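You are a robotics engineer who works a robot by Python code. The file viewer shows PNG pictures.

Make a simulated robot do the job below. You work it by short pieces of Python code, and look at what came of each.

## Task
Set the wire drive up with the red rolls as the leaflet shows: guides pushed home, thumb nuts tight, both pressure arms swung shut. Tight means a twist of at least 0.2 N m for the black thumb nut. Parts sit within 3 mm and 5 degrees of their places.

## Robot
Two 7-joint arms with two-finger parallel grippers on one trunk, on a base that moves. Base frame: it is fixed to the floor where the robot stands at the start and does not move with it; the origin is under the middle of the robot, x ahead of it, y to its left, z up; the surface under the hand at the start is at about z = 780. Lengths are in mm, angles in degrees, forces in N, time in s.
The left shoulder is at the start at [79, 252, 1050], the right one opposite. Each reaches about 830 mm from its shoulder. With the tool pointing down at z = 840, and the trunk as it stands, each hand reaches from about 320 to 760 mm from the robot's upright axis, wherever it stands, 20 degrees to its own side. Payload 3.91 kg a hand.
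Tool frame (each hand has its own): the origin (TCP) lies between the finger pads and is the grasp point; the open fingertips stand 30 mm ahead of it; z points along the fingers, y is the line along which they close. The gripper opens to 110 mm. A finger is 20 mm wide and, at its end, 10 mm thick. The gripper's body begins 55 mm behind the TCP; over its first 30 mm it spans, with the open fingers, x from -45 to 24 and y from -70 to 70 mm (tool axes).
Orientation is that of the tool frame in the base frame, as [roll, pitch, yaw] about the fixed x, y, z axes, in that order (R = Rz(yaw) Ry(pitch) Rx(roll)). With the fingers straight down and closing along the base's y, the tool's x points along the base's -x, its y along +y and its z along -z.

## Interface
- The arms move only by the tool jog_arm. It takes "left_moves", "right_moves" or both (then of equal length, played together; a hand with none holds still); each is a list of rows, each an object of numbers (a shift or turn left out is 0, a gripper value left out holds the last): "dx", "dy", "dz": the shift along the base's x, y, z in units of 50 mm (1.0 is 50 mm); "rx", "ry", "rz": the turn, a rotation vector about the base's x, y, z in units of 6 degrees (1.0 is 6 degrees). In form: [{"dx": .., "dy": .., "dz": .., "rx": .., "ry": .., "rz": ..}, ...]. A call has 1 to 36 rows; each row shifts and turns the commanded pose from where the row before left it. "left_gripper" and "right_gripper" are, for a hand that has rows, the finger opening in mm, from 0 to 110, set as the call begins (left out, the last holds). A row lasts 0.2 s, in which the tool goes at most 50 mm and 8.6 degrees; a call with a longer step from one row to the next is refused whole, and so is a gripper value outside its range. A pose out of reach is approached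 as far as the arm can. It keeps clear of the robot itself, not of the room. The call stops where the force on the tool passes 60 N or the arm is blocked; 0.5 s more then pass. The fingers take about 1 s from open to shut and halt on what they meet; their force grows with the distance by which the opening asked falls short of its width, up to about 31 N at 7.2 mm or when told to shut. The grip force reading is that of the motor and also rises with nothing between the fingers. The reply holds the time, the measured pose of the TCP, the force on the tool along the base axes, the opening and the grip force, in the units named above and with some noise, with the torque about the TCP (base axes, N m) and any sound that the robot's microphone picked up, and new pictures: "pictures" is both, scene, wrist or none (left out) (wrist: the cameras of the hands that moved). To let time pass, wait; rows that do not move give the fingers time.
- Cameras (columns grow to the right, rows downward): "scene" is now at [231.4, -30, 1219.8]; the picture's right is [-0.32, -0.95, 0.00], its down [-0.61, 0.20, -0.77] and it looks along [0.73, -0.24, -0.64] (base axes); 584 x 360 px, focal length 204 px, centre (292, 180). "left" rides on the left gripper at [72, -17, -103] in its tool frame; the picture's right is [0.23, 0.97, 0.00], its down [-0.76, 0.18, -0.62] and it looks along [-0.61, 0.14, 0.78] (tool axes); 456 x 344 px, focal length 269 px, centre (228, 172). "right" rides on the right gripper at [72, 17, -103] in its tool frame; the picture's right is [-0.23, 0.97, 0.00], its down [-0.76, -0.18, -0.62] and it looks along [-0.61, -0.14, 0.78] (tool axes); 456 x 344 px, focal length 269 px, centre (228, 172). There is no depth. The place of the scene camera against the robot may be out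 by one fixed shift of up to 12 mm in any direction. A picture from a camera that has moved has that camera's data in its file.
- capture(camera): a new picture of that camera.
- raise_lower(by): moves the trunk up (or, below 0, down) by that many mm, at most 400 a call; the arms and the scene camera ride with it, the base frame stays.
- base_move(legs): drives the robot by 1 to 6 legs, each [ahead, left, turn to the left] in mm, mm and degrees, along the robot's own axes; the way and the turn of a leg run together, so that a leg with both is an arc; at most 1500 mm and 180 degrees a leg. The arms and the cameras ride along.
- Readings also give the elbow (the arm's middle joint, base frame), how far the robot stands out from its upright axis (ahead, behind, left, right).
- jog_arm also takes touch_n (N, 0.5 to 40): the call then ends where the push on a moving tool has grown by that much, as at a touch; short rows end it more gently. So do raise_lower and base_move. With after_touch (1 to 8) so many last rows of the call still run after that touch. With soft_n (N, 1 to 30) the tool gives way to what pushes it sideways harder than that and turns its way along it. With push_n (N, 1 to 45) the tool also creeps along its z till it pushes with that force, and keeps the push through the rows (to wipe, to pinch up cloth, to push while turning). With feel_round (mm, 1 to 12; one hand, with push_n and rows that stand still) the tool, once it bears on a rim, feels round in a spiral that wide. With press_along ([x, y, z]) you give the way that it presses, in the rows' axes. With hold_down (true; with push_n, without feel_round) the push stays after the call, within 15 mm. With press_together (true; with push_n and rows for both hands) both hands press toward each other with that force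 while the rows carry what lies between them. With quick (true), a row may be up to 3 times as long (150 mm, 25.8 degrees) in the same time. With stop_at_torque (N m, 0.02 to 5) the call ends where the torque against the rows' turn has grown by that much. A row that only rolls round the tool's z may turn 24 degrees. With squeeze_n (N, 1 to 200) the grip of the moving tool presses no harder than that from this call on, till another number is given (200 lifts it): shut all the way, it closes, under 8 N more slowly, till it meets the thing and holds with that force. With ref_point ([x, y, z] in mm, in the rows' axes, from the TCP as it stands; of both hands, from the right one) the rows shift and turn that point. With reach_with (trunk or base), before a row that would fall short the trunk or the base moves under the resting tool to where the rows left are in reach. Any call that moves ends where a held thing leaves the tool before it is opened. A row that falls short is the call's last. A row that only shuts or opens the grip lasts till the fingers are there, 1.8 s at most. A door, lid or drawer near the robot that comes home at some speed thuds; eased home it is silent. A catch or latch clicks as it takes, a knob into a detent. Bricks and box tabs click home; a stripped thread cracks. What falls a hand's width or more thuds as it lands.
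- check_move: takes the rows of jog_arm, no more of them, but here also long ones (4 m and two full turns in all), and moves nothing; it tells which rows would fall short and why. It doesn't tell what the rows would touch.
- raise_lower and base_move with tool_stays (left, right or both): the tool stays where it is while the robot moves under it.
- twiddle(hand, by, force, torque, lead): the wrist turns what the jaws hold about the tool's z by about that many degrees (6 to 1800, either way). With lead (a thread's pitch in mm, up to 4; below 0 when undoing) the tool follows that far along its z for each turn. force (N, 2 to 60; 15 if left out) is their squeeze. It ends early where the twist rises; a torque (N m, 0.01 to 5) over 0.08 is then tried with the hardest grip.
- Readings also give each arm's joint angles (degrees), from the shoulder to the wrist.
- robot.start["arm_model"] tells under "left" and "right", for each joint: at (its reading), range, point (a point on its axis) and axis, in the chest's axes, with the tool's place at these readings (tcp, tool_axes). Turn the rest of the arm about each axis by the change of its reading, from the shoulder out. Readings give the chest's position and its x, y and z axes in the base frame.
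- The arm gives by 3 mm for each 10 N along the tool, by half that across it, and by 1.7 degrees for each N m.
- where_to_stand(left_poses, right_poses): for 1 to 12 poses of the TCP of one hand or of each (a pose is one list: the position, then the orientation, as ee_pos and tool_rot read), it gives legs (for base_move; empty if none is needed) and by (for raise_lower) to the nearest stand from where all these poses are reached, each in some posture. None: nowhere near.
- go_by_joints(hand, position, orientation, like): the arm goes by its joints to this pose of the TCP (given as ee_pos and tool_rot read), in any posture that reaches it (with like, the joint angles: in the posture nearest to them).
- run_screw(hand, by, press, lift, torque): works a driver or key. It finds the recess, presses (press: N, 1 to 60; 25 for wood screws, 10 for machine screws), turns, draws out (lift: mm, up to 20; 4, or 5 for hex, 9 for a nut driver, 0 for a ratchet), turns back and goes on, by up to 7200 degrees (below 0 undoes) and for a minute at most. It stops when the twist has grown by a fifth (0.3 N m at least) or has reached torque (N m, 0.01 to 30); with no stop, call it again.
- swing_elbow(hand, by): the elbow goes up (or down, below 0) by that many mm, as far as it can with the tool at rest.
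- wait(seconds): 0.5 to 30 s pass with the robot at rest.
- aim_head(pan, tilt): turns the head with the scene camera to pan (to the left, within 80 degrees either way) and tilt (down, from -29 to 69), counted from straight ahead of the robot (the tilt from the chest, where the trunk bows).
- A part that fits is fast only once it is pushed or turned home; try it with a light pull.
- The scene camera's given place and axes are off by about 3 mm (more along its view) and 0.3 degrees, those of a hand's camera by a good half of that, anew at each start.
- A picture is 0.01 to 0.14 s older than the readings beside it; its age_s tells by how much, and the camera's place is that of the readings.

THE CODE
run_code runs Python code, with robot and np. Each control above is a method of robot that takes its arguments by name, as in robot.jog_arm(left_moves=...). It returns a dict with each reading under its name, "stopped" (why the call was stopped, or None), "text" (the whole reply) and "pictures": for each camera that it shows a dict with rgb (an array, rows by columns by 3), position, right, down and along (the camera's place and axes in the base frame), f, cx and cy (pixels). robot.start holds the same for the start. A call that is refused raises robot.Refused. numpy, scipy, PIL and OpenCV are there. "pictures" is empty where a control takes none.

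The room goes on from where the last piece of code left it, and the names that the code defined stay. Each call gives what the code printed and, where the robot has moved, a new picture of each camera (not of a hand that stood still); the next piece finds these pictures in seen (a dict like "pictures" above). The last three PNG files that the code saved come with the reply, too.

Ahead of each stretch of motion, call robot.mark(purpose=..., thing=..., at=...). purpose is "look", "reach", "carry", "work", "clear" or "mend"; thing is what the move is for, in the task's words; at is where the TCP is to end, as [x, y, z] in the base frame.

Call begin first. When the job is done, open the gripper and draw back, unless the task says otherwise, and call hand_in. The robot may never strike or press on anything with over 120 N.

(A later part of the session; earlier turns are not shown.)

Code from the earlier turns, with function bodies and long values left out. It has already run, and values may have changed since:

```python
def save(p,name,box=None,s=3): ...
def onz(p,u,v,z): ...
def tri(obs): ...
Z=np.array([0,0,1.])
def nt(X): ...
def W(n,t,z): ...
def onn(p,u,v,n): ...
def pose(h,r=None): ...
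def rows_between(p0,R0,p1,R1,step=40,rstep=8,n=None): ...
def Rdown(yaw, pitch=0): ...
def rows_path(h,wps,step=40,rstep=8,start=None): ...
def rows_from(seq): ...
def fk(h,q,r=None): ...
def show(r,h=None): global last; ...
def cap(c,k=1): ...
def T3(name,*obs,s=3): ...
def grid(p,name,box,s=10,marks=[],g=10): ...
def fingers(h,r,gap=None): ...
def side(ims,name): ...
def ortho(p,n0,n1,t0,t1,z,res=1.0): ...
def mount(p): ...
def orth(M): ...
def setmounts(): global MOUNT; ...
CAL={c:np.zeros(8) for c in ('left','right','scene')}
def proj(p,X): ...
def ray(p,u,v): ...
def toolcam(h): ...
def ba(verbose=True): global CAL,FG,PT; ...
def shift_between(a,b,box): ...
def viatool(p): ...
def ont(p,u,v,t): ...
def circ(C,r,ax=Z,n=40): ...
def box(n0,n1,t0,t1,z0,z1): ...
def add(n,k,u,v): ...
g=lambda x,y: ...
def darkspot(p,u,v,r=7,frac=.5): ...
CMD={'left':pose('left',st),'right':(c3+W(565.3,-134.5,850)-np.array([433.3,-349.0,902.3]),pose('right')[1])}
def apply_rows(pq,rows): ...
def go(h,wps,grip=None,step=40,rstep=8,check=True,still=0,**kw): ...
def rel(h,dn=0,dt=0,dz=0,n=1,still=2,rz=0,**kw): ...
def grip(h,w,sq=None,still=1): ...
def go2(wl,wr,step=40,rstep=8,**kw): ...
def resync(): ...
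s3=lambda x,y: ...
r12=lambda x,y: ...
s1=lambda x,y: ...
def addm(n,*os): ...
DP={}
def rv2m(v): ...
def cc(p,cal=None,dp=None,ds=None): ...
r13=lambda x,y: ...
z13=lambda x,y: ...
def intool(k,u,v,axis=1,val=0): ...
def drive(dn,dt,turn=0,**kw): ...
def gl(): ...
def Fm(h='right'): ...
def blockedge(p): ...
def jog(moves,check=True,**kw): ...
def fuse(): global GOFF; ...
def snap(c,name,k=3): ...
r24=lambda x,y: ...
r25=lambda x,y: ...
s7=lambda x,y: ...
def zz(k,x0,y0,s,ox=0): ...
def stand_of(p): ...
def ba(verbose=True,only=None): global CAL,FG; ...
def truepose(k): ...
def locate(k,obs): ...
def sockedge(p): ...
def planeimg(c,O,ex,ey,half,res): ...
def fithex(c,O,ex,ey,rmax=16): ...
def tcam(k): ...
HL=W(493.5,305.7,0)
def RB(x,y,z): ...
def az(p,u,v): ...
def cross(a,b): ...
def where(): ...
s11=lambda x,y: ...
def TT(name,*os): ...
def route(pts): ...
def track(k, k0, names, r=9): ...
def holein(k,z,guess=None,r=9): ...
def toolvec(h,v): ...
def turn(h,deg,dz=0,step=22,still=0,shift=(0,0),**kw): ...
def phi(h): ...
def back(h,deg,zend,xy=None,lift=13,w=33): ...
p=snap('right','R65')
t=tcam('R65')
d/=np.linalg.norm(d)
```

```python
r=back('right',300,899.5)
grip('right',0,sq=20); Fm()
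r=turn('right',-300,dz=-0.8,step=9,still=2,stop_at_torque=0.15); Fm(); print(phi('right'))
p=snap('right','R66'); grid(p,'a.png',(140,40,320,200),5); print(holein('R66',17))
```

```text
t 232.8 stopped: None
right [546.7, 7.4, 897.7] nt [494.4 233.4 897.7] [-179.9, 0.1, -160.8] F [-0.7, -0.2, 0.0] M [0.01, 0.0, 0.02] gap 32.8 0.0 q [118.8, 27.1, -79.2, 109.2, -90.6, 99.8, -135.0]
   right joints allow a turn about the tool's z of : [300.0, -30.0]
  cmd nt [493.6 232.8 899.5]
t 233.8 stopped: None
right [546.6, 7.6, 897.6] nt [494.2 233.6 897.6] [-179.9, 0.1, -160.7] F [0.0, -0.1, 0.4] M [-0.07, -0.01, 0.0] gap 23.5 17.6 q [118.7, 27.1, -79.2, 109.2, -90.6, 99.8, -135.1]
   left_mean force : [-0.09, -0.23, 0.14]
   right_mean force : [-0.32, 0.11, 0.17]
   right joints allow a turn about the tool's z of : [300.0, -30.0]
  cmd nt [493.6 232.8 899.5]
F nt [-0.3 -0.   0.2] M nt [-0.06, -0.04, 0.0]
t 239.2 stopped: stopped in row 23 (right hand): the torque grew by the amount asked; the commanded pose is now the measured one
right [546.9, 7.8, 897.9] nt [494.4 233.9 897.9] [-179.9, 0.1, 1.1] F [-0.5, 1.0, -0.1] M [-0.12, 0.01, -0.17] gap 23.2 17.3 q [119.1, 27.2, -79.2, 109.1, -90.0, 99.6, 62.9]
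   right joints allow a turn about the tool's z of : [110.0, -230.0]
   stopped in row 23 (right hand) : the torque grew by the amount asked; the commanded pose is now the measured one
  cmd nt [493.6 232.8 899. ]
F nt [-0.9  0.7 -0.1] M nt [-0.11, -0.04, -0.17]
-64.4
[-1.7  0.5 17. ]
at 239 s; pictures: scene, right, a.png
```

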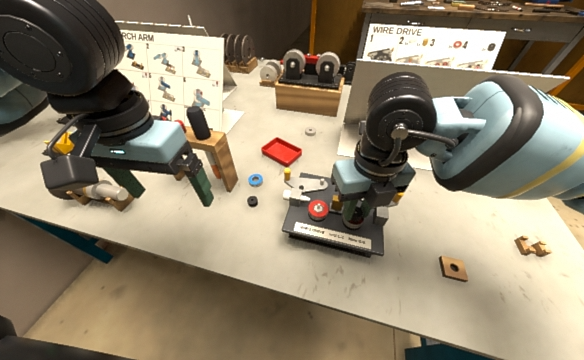

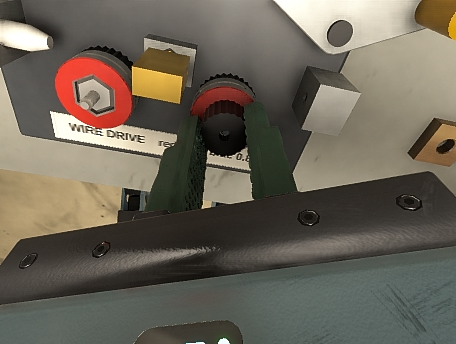

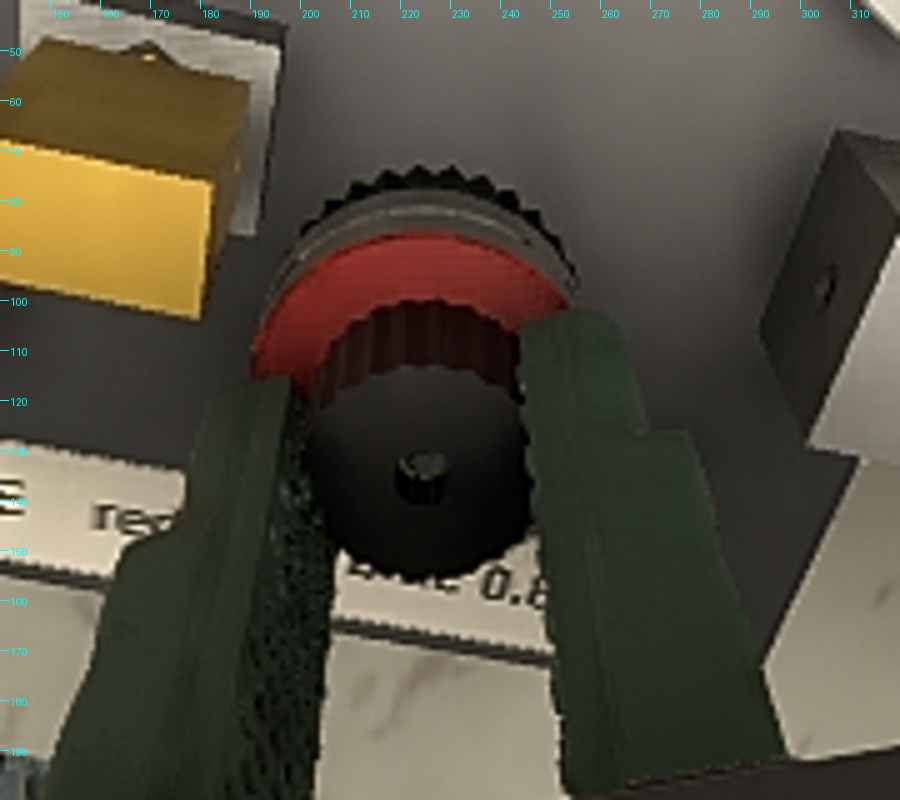

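```python
def tighten(h,goal=0.32,stepdeg=5,maxn=8):
    for i in range(maxn):
        r=jog({h:[dict(rz=-stepdeg/12)]*2},False,squeeze_n=200,**{h+'_gripper':0})
        M=r[h+'_ft_torque'][2]; print('Mz',M,'phi',phi(h))
        if M>=goal or 'heard' in r: break
tighten('right',maxn=4)
```

```text
t 239.8 stopped: None
right [546.9, 7.8, 897.9] nt [494.4 233.9 897.9] [-179.9, 0.0, -3.0] F [0.7, 2.3, 0.1] M [-0.19, 0.05, 0.28] gap 23.2 30.7 q [119.1, 27.3, -79.1, 109.2, -90.1, 99.6, 67.0]
   right joints allow a turn about the tool's z of : [100.0, -240.0]
  cmd nt [493.6 232.8 899. ]
Mz 0.28 phi -68.5
t 241.0 stopped: None
right [546.8, 7.9, 897.9] nt [494.3 233.9 897.9] [-179.9, 0.0, -7.7] F [0.2, 1.2, -0.6] M [-0.23, 0.12, 0.17] gap 23.2 30.5 q [119.0, 27.2, -79.0, 109.3, -90.2, 99.7, 72.0]
   right joints allow a turn about the tool's z of : [100.0, -240.0]
  cmd nt [493.6 232.8 899. ]
Mz 0.17 phi -73.20000000000002
t 242.1 stopped: None
right [546.9, 7.9, 897.9] nt [494.4 234.  897.9] [-179.9, 0.1, -12.8] F [-0.8, 0.2, -1.1] M [-0.22, -0.05, 0.29] gap 23.2 30.6 q [119.0, 27.2, -79.0, 109.2, -90.2, 99.8, 76.9]
   right joints allow a turn about the tool's z of : [90.0, -250.0]
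  cmd nt [493.6 232.8 899. ]
Mz 0.29 phi -78.29999999999998
t 242.8 stopped: None
right [546.9, 7.9, 897.9] nt [494.4 234.  897.9] [-179.9, 0.1, -17.3] F [-1.1, 0.7, -0.6] M [-0.01, -0.06, 0.48] gap 23.2 30.4 q [118.9, 27.2, -78.9, 109.2, -90.2, 99.8, 81.5]
   right joints allow a turn about the tool's z of : [90.0, -250.0]
  cmd nt [493.6 232.8 899. ]
Mz 0.48 phi -82.79999999999998
at 243 s; pictures: scene, right
```

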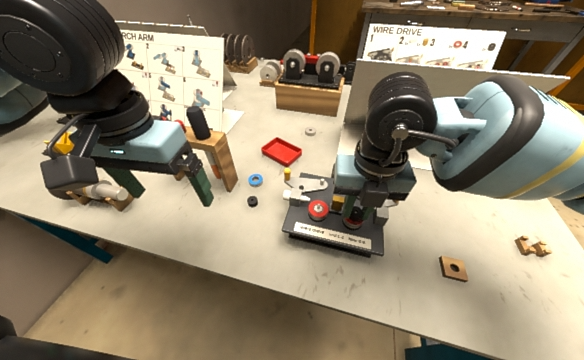

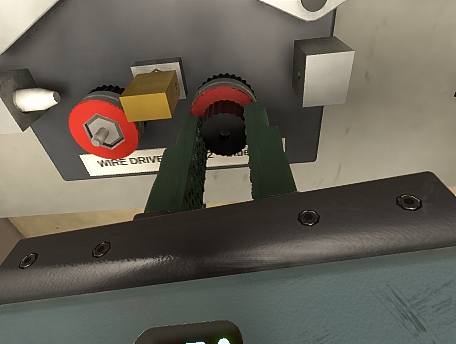

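```python
am=robot.start['arm_model']['left']
print(am)
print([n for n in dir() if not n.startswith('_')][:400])
print({k:np.round(nt(v),1).tolist() for k,v in PT.items()})
p=snap('left','L7'); grid(p,'a.png',(0,0,456,344),2,g=50)
s=snap('scene','S15'); grid(s,'b.png',(120,80,300,230),6)
```

```text
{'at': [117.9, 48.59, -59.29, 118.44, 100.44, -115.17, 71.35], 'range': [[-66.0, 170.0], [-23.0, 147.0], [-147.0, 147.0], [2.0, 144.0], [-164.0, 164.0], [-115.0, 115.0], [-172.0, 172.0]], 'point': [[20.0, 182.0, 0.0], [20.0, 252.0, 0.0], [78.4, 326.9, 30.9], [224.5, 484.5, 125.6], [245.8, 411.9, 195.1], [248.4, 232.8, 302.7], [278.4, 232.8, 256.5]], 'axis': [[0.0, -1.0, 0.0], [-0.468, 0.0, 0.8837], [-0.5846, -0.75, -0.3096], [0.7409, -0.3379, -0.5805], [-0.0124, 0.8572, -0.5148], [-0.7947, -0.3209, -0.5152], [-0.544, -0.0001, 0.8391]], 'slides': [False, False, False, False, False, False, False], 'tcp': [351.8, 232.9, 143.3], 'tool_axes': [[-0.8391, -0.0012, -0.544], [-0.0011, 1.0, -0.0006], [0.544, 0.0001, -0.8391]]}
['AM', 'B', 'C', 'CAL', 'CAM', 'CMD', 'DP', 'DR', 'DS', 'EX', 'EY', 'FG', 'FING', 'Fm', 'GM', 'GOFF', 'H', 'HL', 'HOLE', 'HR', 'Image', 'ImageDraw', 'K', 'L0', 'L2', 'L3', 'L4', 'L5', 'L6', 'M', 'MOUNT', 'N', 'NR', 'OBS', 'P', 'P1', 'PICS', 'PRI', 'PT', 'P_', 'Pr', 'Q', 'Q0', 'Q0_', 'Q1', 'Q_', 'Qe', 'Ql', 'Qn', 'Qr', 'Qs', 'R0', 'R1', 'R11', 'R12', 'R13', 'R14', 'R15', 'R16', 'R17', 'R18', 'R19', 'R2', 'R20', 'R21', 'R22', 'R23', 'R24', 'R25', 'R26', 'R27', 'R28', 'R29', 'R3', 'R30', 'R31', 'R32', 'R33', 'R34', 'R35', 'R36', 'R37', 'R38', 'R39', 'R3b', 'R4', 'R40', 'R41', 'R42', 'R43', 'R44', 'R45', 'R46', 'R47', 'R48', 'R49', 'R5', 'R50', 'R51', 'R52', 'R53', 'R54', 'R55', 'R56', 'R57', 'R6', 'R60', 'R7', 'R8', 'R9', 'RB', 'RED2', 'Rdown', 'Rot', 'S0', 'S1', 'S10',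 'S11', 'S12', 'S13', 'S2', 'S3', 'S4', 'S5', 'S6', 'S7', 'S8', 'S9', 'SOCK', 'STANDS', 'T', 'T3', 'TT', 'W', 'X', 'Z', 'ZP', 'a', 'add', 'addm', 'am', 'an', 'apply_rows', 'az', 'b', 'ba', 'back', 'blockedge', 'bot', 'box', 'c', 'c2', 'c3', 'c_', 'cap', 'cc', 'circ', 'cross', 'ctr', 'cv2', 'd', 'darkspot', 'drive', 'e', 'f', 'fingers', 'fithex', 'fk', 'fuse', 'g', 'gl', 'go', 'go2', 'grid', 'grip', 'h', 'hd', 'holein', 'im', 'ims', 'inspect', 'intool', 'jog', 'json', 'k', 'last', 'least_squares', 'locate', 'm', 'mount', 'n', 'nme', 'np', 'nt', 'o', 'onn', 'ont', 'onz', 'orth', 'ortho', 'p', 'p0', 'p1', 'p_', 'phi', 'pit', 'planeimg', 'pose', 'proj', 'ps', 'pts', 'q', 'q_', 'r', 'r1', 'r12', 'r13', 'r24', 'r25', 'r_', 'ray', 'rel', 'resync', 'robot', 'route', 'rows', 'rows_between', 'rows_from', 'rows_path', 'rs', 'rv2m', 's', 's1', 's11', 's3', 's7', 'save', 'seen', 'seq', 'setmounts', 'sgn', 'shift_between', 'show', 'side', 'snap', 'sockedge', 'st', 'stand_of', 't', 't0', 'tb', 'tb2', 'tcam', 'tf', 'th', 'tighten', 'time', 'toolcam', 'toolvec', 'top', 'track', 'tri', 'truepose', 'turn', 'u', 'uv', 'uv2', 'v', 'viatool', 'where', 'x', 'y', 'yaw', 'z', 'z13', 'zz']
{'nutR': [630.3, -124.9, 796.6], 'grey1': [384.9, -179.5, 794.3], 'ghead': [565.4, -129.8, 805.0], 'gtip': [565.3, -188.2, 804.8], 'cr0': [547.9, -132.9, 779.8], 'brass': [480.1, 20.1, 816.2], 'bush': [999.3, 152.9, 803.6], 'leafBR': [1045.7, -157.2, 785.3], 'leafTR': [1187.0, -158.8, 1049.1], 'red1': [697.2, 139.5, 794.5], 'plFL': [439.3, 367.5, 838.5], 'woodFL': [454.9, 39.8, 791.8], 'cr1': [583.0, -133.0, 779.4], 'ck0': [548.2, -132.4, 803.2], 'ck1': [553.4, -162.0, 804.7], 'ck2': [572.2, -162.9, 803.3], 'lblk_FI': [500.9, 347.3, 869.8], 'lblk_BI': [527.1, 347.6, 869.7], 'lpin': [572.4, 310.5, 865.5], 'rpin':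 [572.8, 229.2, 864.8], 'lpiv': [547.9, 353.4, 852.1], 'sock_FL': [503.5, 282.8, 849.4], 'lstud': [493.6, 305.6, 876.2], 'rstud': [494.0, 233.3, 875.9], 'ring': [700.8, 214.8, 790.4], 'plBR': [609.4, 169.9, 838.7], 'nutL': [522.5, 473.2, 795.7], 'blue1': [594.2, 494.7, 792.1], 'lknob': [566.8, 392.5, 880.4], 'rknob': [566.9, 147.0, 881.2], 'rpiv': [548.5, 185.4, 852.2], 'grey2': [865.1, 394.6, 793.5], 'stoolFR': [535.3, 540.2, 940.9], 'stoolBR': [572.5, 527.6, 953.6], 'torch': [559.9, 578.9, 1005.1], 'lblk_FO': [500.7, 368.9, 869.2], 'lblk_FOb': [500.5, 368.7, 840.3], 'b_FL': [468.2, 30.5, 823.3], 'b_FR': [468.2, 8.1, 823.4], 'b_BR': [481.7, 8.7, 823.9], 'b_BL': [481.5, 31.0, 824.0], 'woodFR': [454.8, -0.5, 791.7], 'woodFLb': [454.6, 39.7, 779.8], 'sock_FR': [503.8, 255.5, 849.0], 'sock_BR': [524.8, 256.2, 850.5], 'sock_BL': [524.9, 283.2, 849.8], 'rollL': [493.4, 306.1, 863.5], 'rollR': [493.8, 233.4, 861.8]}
at 243 s; pictures: a.png, b.png
```

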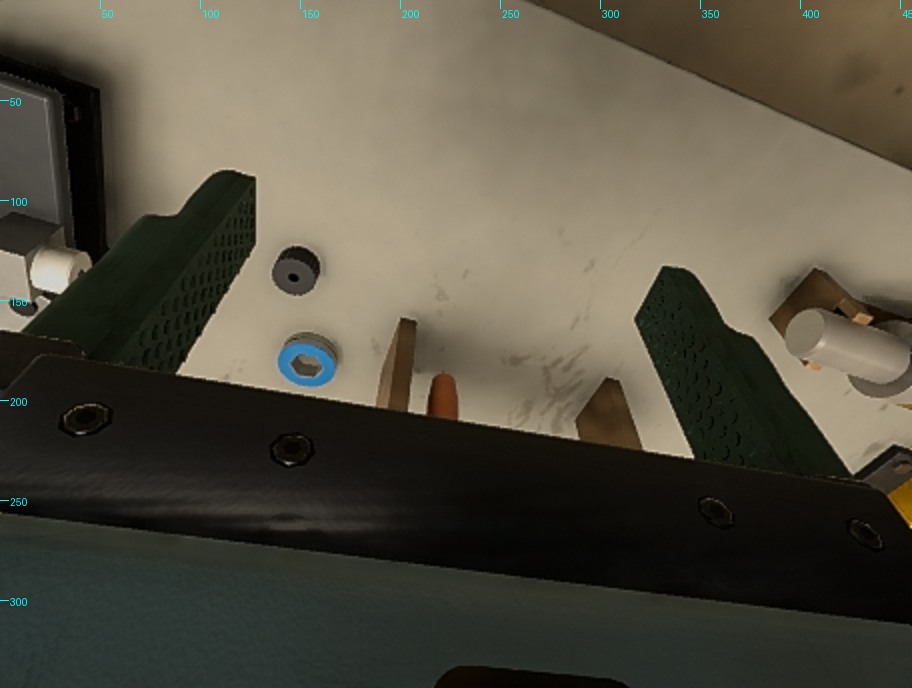

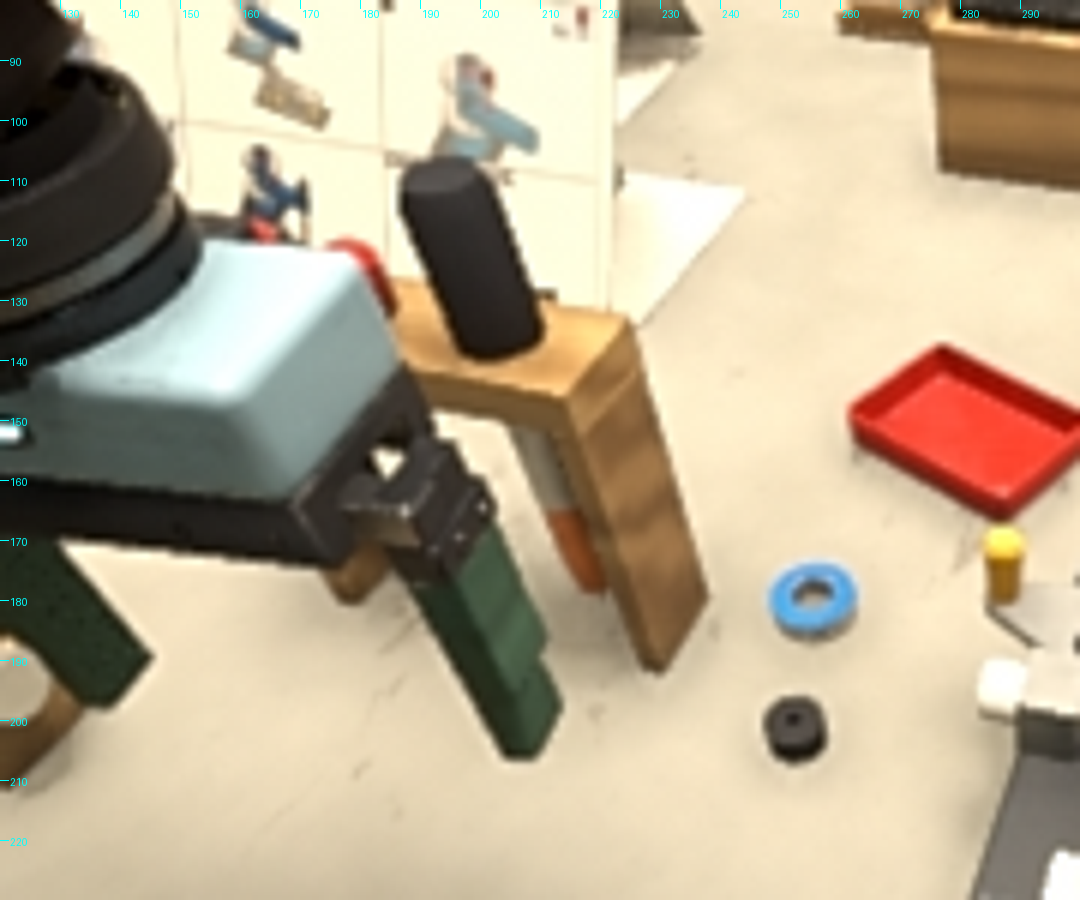

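```python
def Rphi(f,pitch=0): return Rdown(f-114.5,pitch)
CMD['right']=(W(494,233.6,898),CMD['right'][1])
robot.mark(purpose='clear',thing='black thumb nut (right)',at=list(W(555,100,960)))
Qr=CMD['right'][1]
rows=[dict(dx=0)]*2+rows_path('right',[(W(494,233.3,925),Qr),(W(505,210,950),Qr),(W(555,100,960),Rphi(-70))],35,8,CMD['right'])
r=jog({'right':rows},True,right_gripper=36)
robot.mark(purpose='reach',thing='black thumb nut (left)',at=list(W(522.5,473.2,816)))
r=go('left',[(W(490,474,925),Rphi(135)),(W(522,473,858),Rphi(140))],grip=48,step=35)
p=snap('left','L8'); grid(cc('L8'),'a.png',(120,20,340,220),4,marks=[PT['nutL']])
s=snap('scene','S16'); grid(s,'b.png',(100,40,400,270),4)
print(nt(np.array(r['left_elbow'])))
```

```text
t 246.0 stopped: None
right [544.5, -141.3, 959.0] nt [554.1  97.2 959. ] [-179.8, 0.2, -3.6] F [-0.5, -0.6, -0.3] M [0.0, 0.02, 0.0] gap 36.1 0.0 q [128.5, 45.7, -80.5, 104.7, -82.4, 102.0, 46.3]
   right joints allow a turn about the tool's z of : [120.0, -210.0]
  cmd nt [555. 100. 960.]
t 248.0 stopped: None
left [668.8, 211.7, 857.4] nt [520.8 470.  857.4] [179.8, -0.2, -154.7] F [0.3, -0.1, 0.6] M [-0.01, 0.01, 0.0] gap 48.3 0.1 q [129.7, 34.7, -99.3, 101.8, 94.5, -83.7, 109.2]
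   left joints allow a turn about the tool's z of : [280.0, -60.0]
  cmd nt [522. 473. 858.]
[ 341.   719.5 1078. ]
at 248 s; pictures: scene, right, left, a.png, b.png
```

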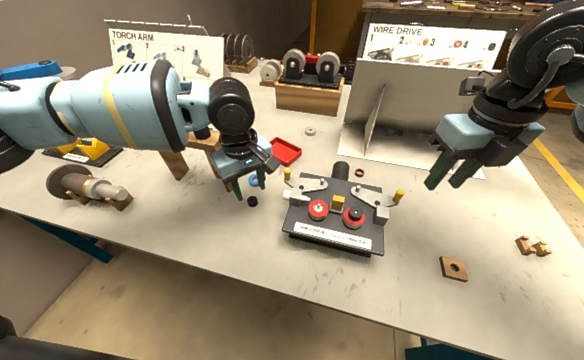

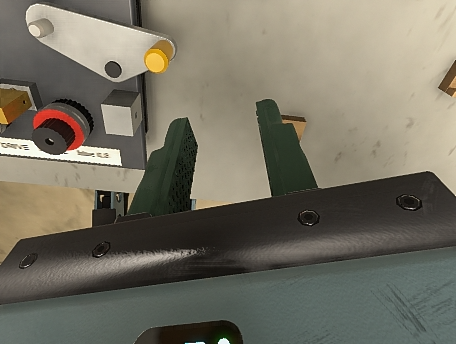

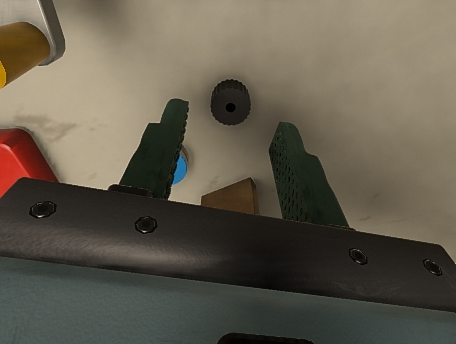

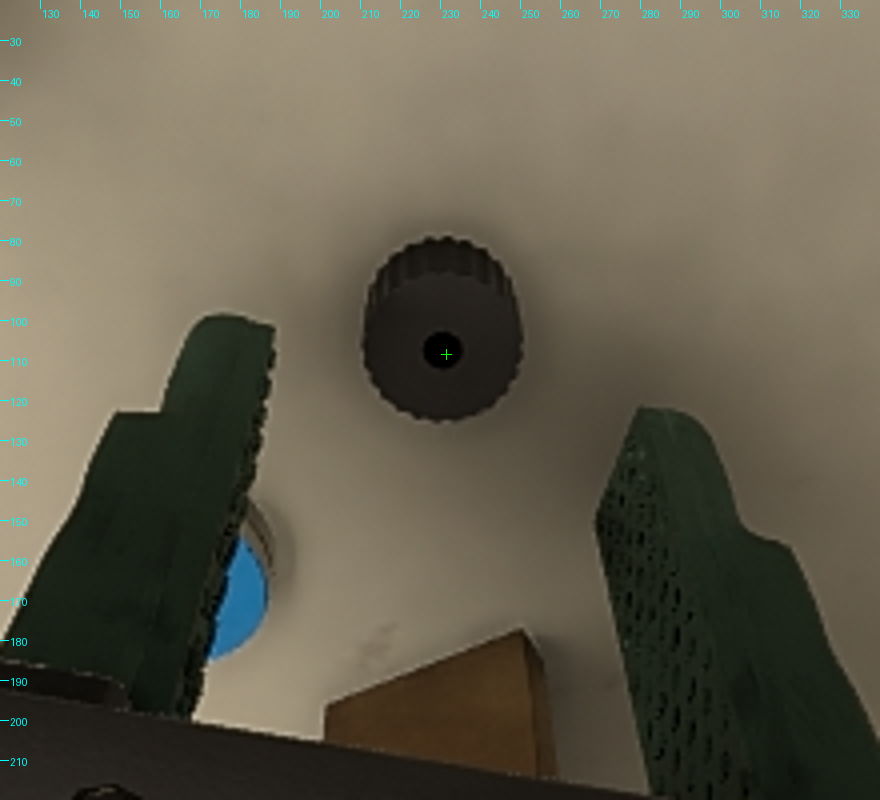

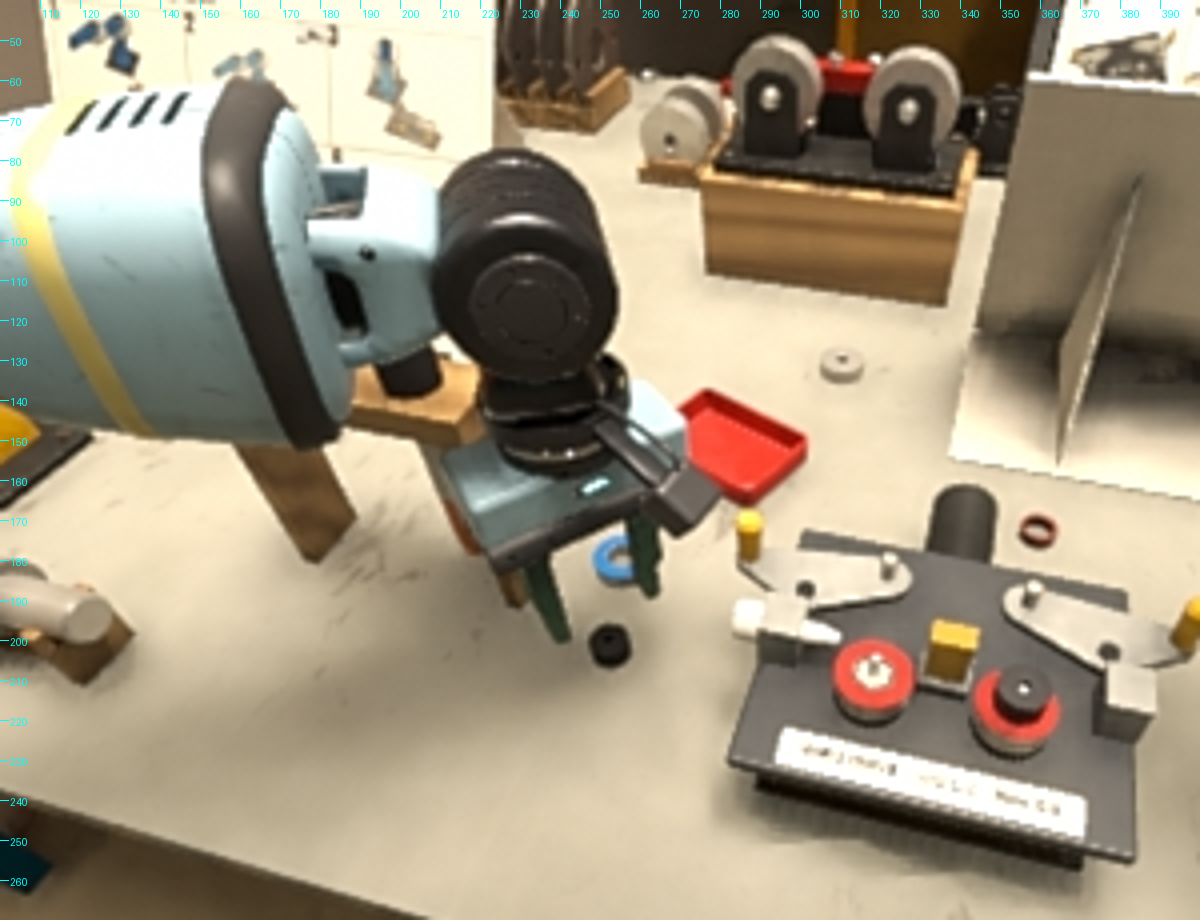

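```python
hh=holein('L8',61.5,r=6); print(hh, nt(toolvec('left',[hh[0],hh[1],0])))
c=cc('L8'); print(nt(onz(c,230.6,107.5,796)))
print(MOUNT, CAL)
```

```text
[-2.9  0.5 61.5] [0.3 2.9 0. ]
[522.6 472.1 796. ]
{'left': (array([  72.,  -17., -103.]), array([[ 0.2, -0.8, -0.6],
       [ 1. ,  0.2,  0.1],
       [ 0. , -0.6,  0.8]])), 'right': (array([  72.,   17., -103.]), array([[-0.2, -0.8, -0.6],
       [ 1. , -0.2, -0.1],
       [ 0. , -0.6,  0.8]]))} {'left': array([-1.4,  0.2,  1.3,  0.2,  0. , -0.2,  0. , -0.1]), 'right': array([ 1.2,  1.5, -0.7,  0. ,  0.1,  0.2, -0.1,  0.3]), 'scene': array([-0. , -0.4, -1.8,  0.3, -0.2, -0.2,  0.1,  0.1]), 'shift': array([-2.6, -4.2,  3.8])}
at 248 s; pictures: none, as the robot has not moved
```

```python
r=go('left',[(W(522.2,475,828),None),(W(522.2,475,816),None)],grip=40,step=15,touch_n=6)
p=snap('left','L9'); grid(cc('L9'),'a.png',(140,60,320,200),5,marks=[PT['nutL']])
hh=holein('L9',20); print(hh, toolvec('left',hh)); print(nt(np.array(r['left_elbow'])))
```

```text
t 250.0 stopped: None
left [670.2, 215.0, 815.9] nt [520.7 473.6 815.9] [179.9, -0.1, -154.2] F [-0.2, -0.4, -0.9] M [0.0, 0.0, 0.04] gap 40.6 0.1 q [126.0, 34.7, -102.0, 101.3, 90.7, -79.7, 109.5]
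   left joints allow a turn about the tool's z of : [280.0, -60.0]
  cmd nt [522.2 475.  816. ]
[-0.1 -1.6 20. ] [ 1.3 -1.  -0. ]
[ 340.8  716.1 1061.8]
at 250 s; pictures: scene, left, a.png
```

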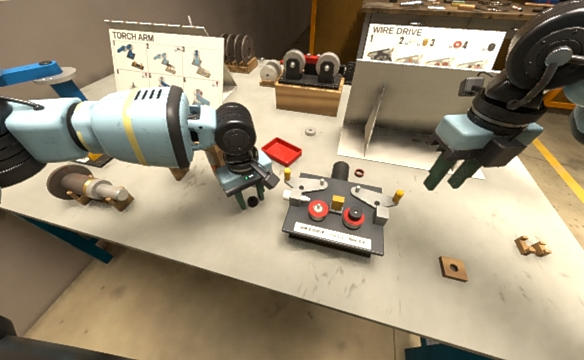

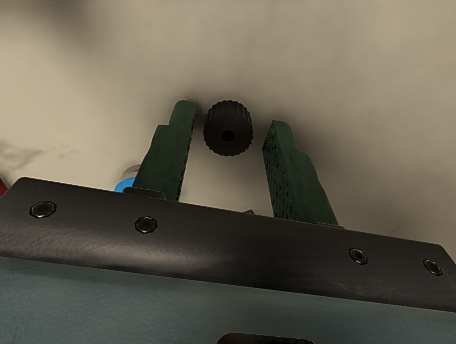

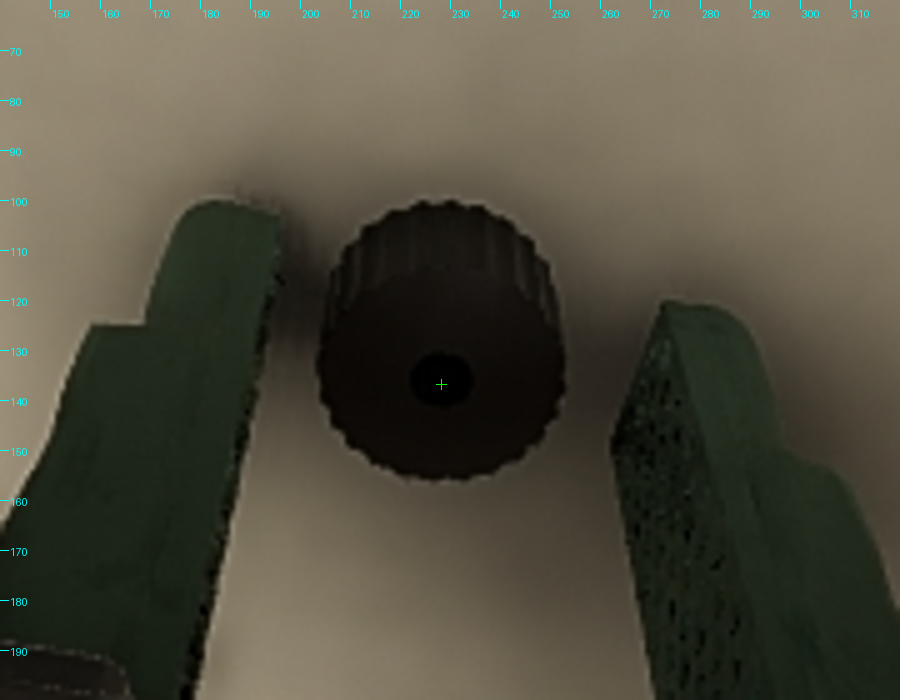

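```python
grip('left',0)
robot.mark(purpose='carry',thing='black thumb nut (left)',at=list(W(493.6,305.6,904)))
r=go('left',[(W(520,472,870),Rphi(142)),(W(508,440,925),Rphi(150)),(W(498,370,948),Rphi(160)),(W(494.5,306.5,948),Rphi(170))],step=35,still=1)
p=snap('left','L10'); grid(cc('L10'),'a.png',(120,0,340,200),4,marks=[PT['lstud'],PT['rstud']])
hh=holein('L10',20); print(hh, toolvec('left',hh))
```

```text
t 250.5 stopped: None
left [670.5, 216.0, 814.8] nt [520.6 474.6 814.8] [-179.8, 0.3, -154.3] F [0.5, 0.2, 0.4] M [0.03, 0.0, -0.03] gap 24.7 30.9 q [126.0, 34.8, -102.0, 101.5, 90.2, -79.5, 109.8]
   left_mean force : [-0.12, 0.09, 0.0]
   right_mean force : [-0.08, -0.09, -0.34]
   left joints allow a turn about the tool's z of : [280.0, -60.0]
  cmd nt [522.2 475.  816. ]
t 252.9 stopped: None
left [579.7, 72.9, 946.2] nt [497.3 306.7 946.2] [-179.9, -0.3, -124.6] F [-0.5, 0.6, 0.1] M [-0.01, 0.01, 0.0] gap 24.7 30.7 q [139.3, 11.6, -95.1, 94.0, 105.8, -87.2, 154.2]
   left joints allow a turn about the tool's z of : [320.0, -20.0]
  cmd nt [494.5 306.5 948. ]
[ 1.4 -1.4 20. ] [ 1.1 -1.6 -0. ]
at 253 s; pictures: scene, left, a.png
```

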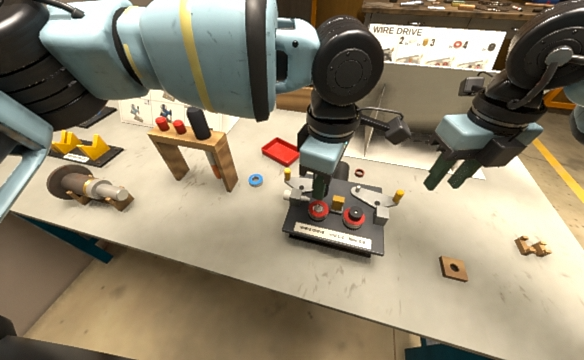

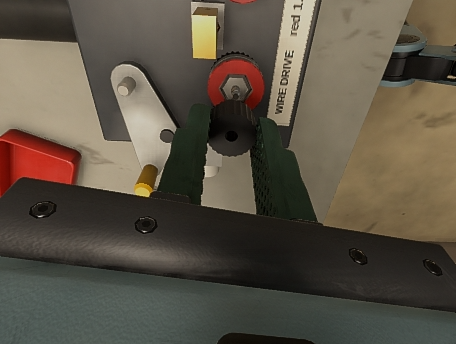

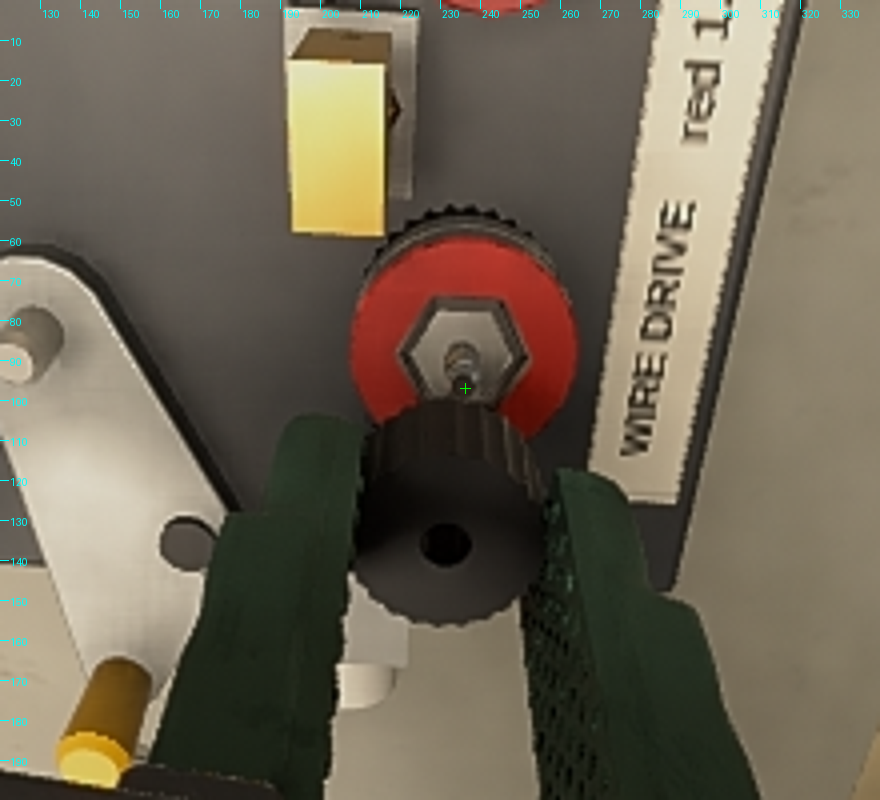

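```python
grid(cc('L10'),'a.png',(205,55,270,150),10)
hole=intool('L10',231.5,136,2,20); stud=intool('L10',235.8,97.3,2,946.5-876); hexc=intool('L10',236,89,2,946.5-864)
print(hole,stud,hexc, toolvec('left',stud-hole))
t=tcam('L10'); print(proj(t,[0,0,20]),proj(t,[0,0,70.5]))
P,Q=locate('L10',{'lstud':('L10',235.8,97.3),'lpin':('L10',123.6,90.7),'lpiv':('L10',166.8,136.3)})
```

```text
[ 0.4 -0.1 20. ] [ 1.1  3.1 70.5] [ 2.2  3.2 82.5] [-3.3 -0.1  0. ]
[231.5 136.7] [230.9  97.8]
true [496.8 306.9 946.6] [-179.9   -0.3 -124.5] res [ 0.1 -0.5 -0.2  0.6  0.3 -0.1]
at 253 s; pictures: a.png
```

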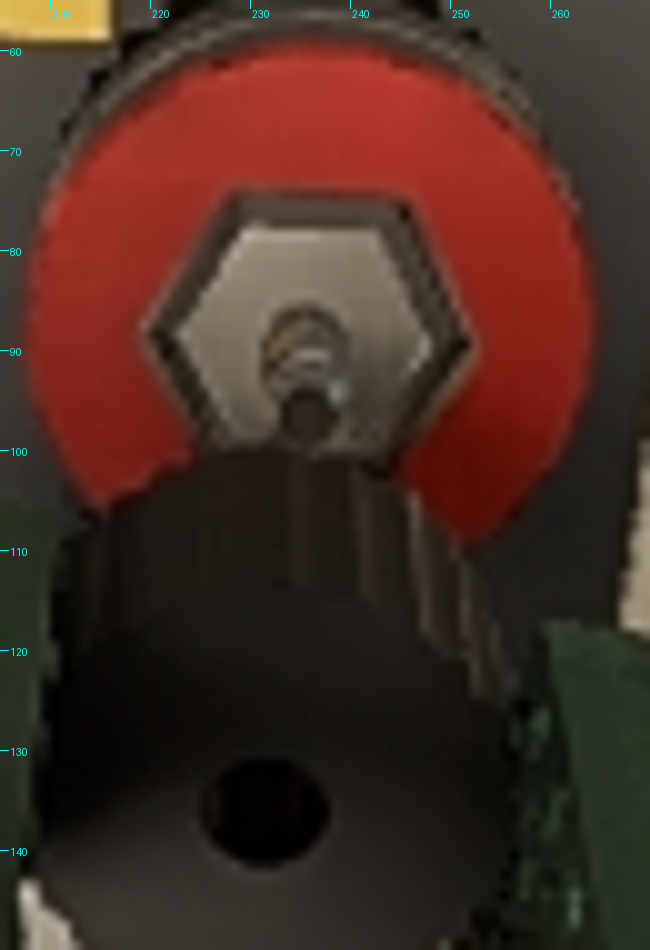

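```python
r=go('left',[(W(491.9,305.9,917),None)],step=16,still=1)
p=snap('left','L11')
P,Q=track('L11','L10',['lpin','lpiv','sock_FL','sock_FR','sock_BR','sock_BL'])
grid(cc('L11'),'a.png',(90,20,300,180),5,marks=[PT['lpin'],PT['lpiv'],circ(HL+Z*864,20)])
print('hole',nt(P+Q.apply([0.4,-0.1,36])))
```

```text
t 253.8 stopped: None
left [575.3, 75.7, 914.9] nt [492.1 307.5 914.9] [-179.9, -0.2, -124.6] F [0.3, 0.3, -0.5] M [0.02, 0.0, -0.03] gap 24.7 31.0 q [136.6, 12.0, -96.7, 96.3, 102.9, -84.8, 155.8]
   left joints allow a turn about the tool's z of : [330.0, -30.0]
  cmd nt [491.9 305.9 917. ]
['lpin', 'lpiv', 'sock_FL', 'sock_BL']
true [491.5 307.9 917.2] [-179.9   -0.2 -124.8] res [-2.2 -1.  -0.6 -1.4  0.8 -2.9  1.9  5.1]
hole [491.5 307.4 881.2]
at 254 s; pictures: scene, left, a.png
```

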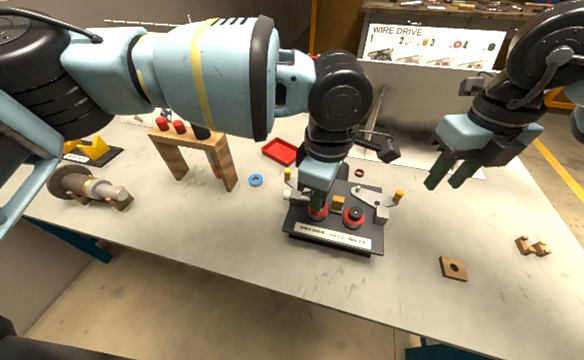

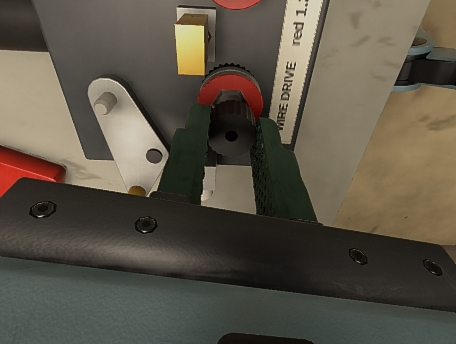

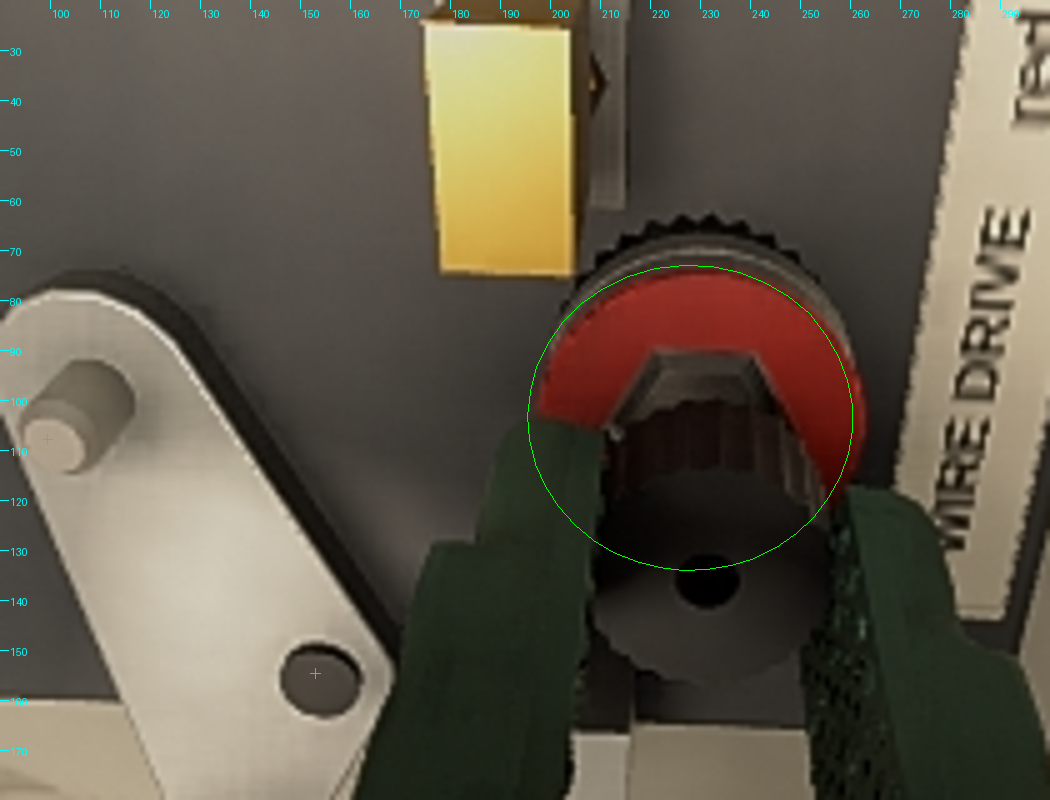

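```python
c=cc('L10')
for n_,uv_,z_ in (('x1',(192,15.3),881.5),('x2',(216,15.7),881.5),('x3',(216,58.8),881.5),('x4',(192.8,58.2),881.5),('x5',(228,74),864),('x6',(246,74.3),864)):
    PT[n_]=onz(c,*uv_,z_); print(n_,nt(PT[n_]))
DP.pop('L11')
P,Q=track('L11','L10',['lpin','lpiv','x1','x2','x3','x4','x5','x6'],r=6)
grid(cc('L11'),'a.png',(90,20,300,180),5,marks=[PT['lpin'],PT['lpiv'],circ(HL+Z*864,20)])
grid(cc('L10'),'b.png',(90,20,300,180),5,marks=[PT['lpin'],PT['lpiv'],circ(HL+Z*864,20),PT['lstud']])
print('hole',nt(P+Q.apply([0.4,-0.1,36])))
```

```text
x1 [521.  258.7 881.5]
x2 [508.  258.2 881.5]
x3 [507.4 280.6 881.5]
x4 [521.2 281.  881.5]
x5 [499.5 294.8 864. ]
x6 [487.3 294.3 864. ]
['lpin', 'lpiv', 'x1', 'x2', 'x3', 'x4', 'x5', 'x6']
true [492.4 306.9 916.7] [-179.9   -0.2 -124.6] res [ 0.1 -0.1 -0.  -0.1 -0.5 -0.2 -0.3  0.2  0.6  0.2 -0.1 -0.2 -0.1 -0.4
  0.7  0.6]
hole [492.4 306.4 880.7]
at 254 s; pictures: a.png, b.png
```

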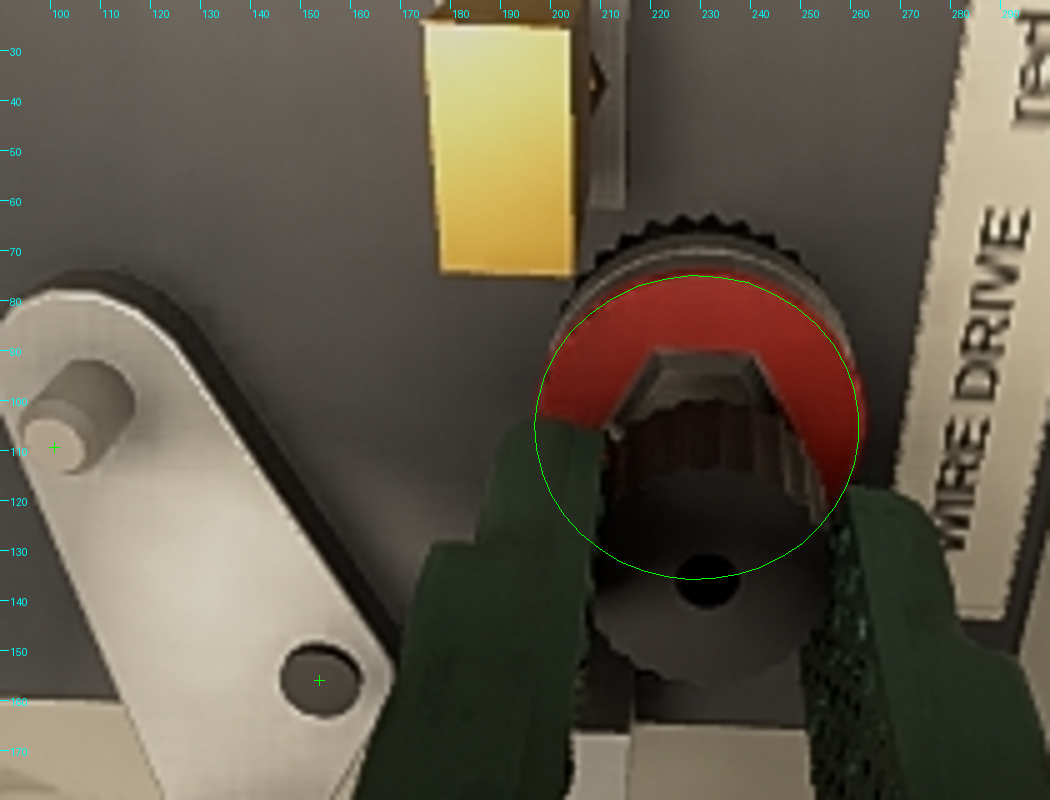

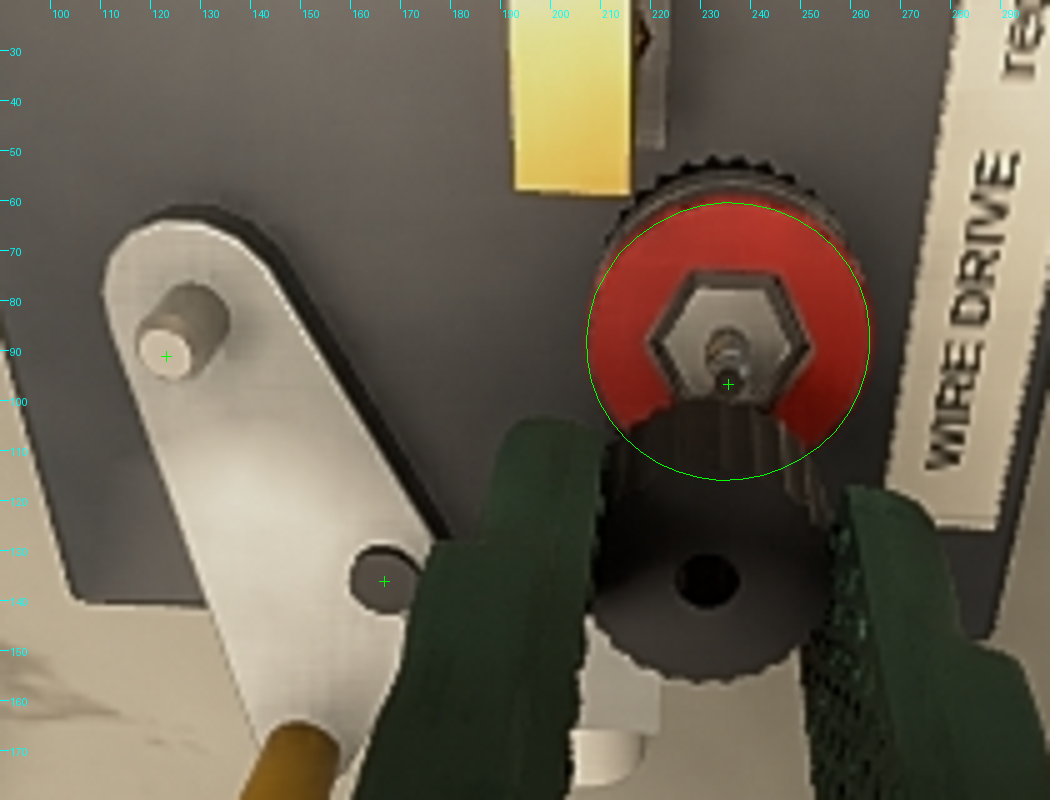

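```python
r=go('left',[(W(492.6,305.1,914.5),None),(W(492.6,305.1,902),None)],step=2.5,touch_n=5,still=2); Fm('left')
p=snap('left','L12')
P,Q=track('L12','L11',['lpin','lpiv','x1','x2','x3','x4'],r=6)
grid(cc('L12'),'a.png',(90,20,300,180),5,marks=[PT['lpin'],PT['lpiv'],circ(HL+Z*864,20)])
```

```text
t 255.5 stopped: stopped in row 6 (left hand): the force on the tool changed by as much as was asked; the commanded pose now lies on the row's line, as far along as the tool got
left [575.7, 72.9, 909.6] nt [493.6 305.1 909.6] [-179.9, -0.2, -124.6] F [0.0, 0.3, 0.2] M [-0.01, -0.01, -0.02] gap 24.7 31.0 q [136.0, 11.6, -96.9, 96.0, 102.2, -84.5, 155.8]
   left joints allow a turn about the tool's z of : [330.0, -30.0]
   stopped in row 6 (left hand) : the force on the tool changed by as much as was asked; the commanded pose now lies on the row's line, as far along as the tool got
  cmd nt [492.6 305.1 909.6]
F nt [-0.1  0.3  0.2] M nt [-0.0, -0.01, -0.02]
['lpin', 'lpiv', 'x1', 'x2', 'x3', 'x4']
true [493.1 305.3 911.1] [-179.9   -0.2 -124.6] res [-0.1  0.1 -0.1  0.   0.1 -0.1 -0.1 -0.1  0.2  0.2  0.1 -0.1]
at 256 s; pictures: scene, left, a.png
```

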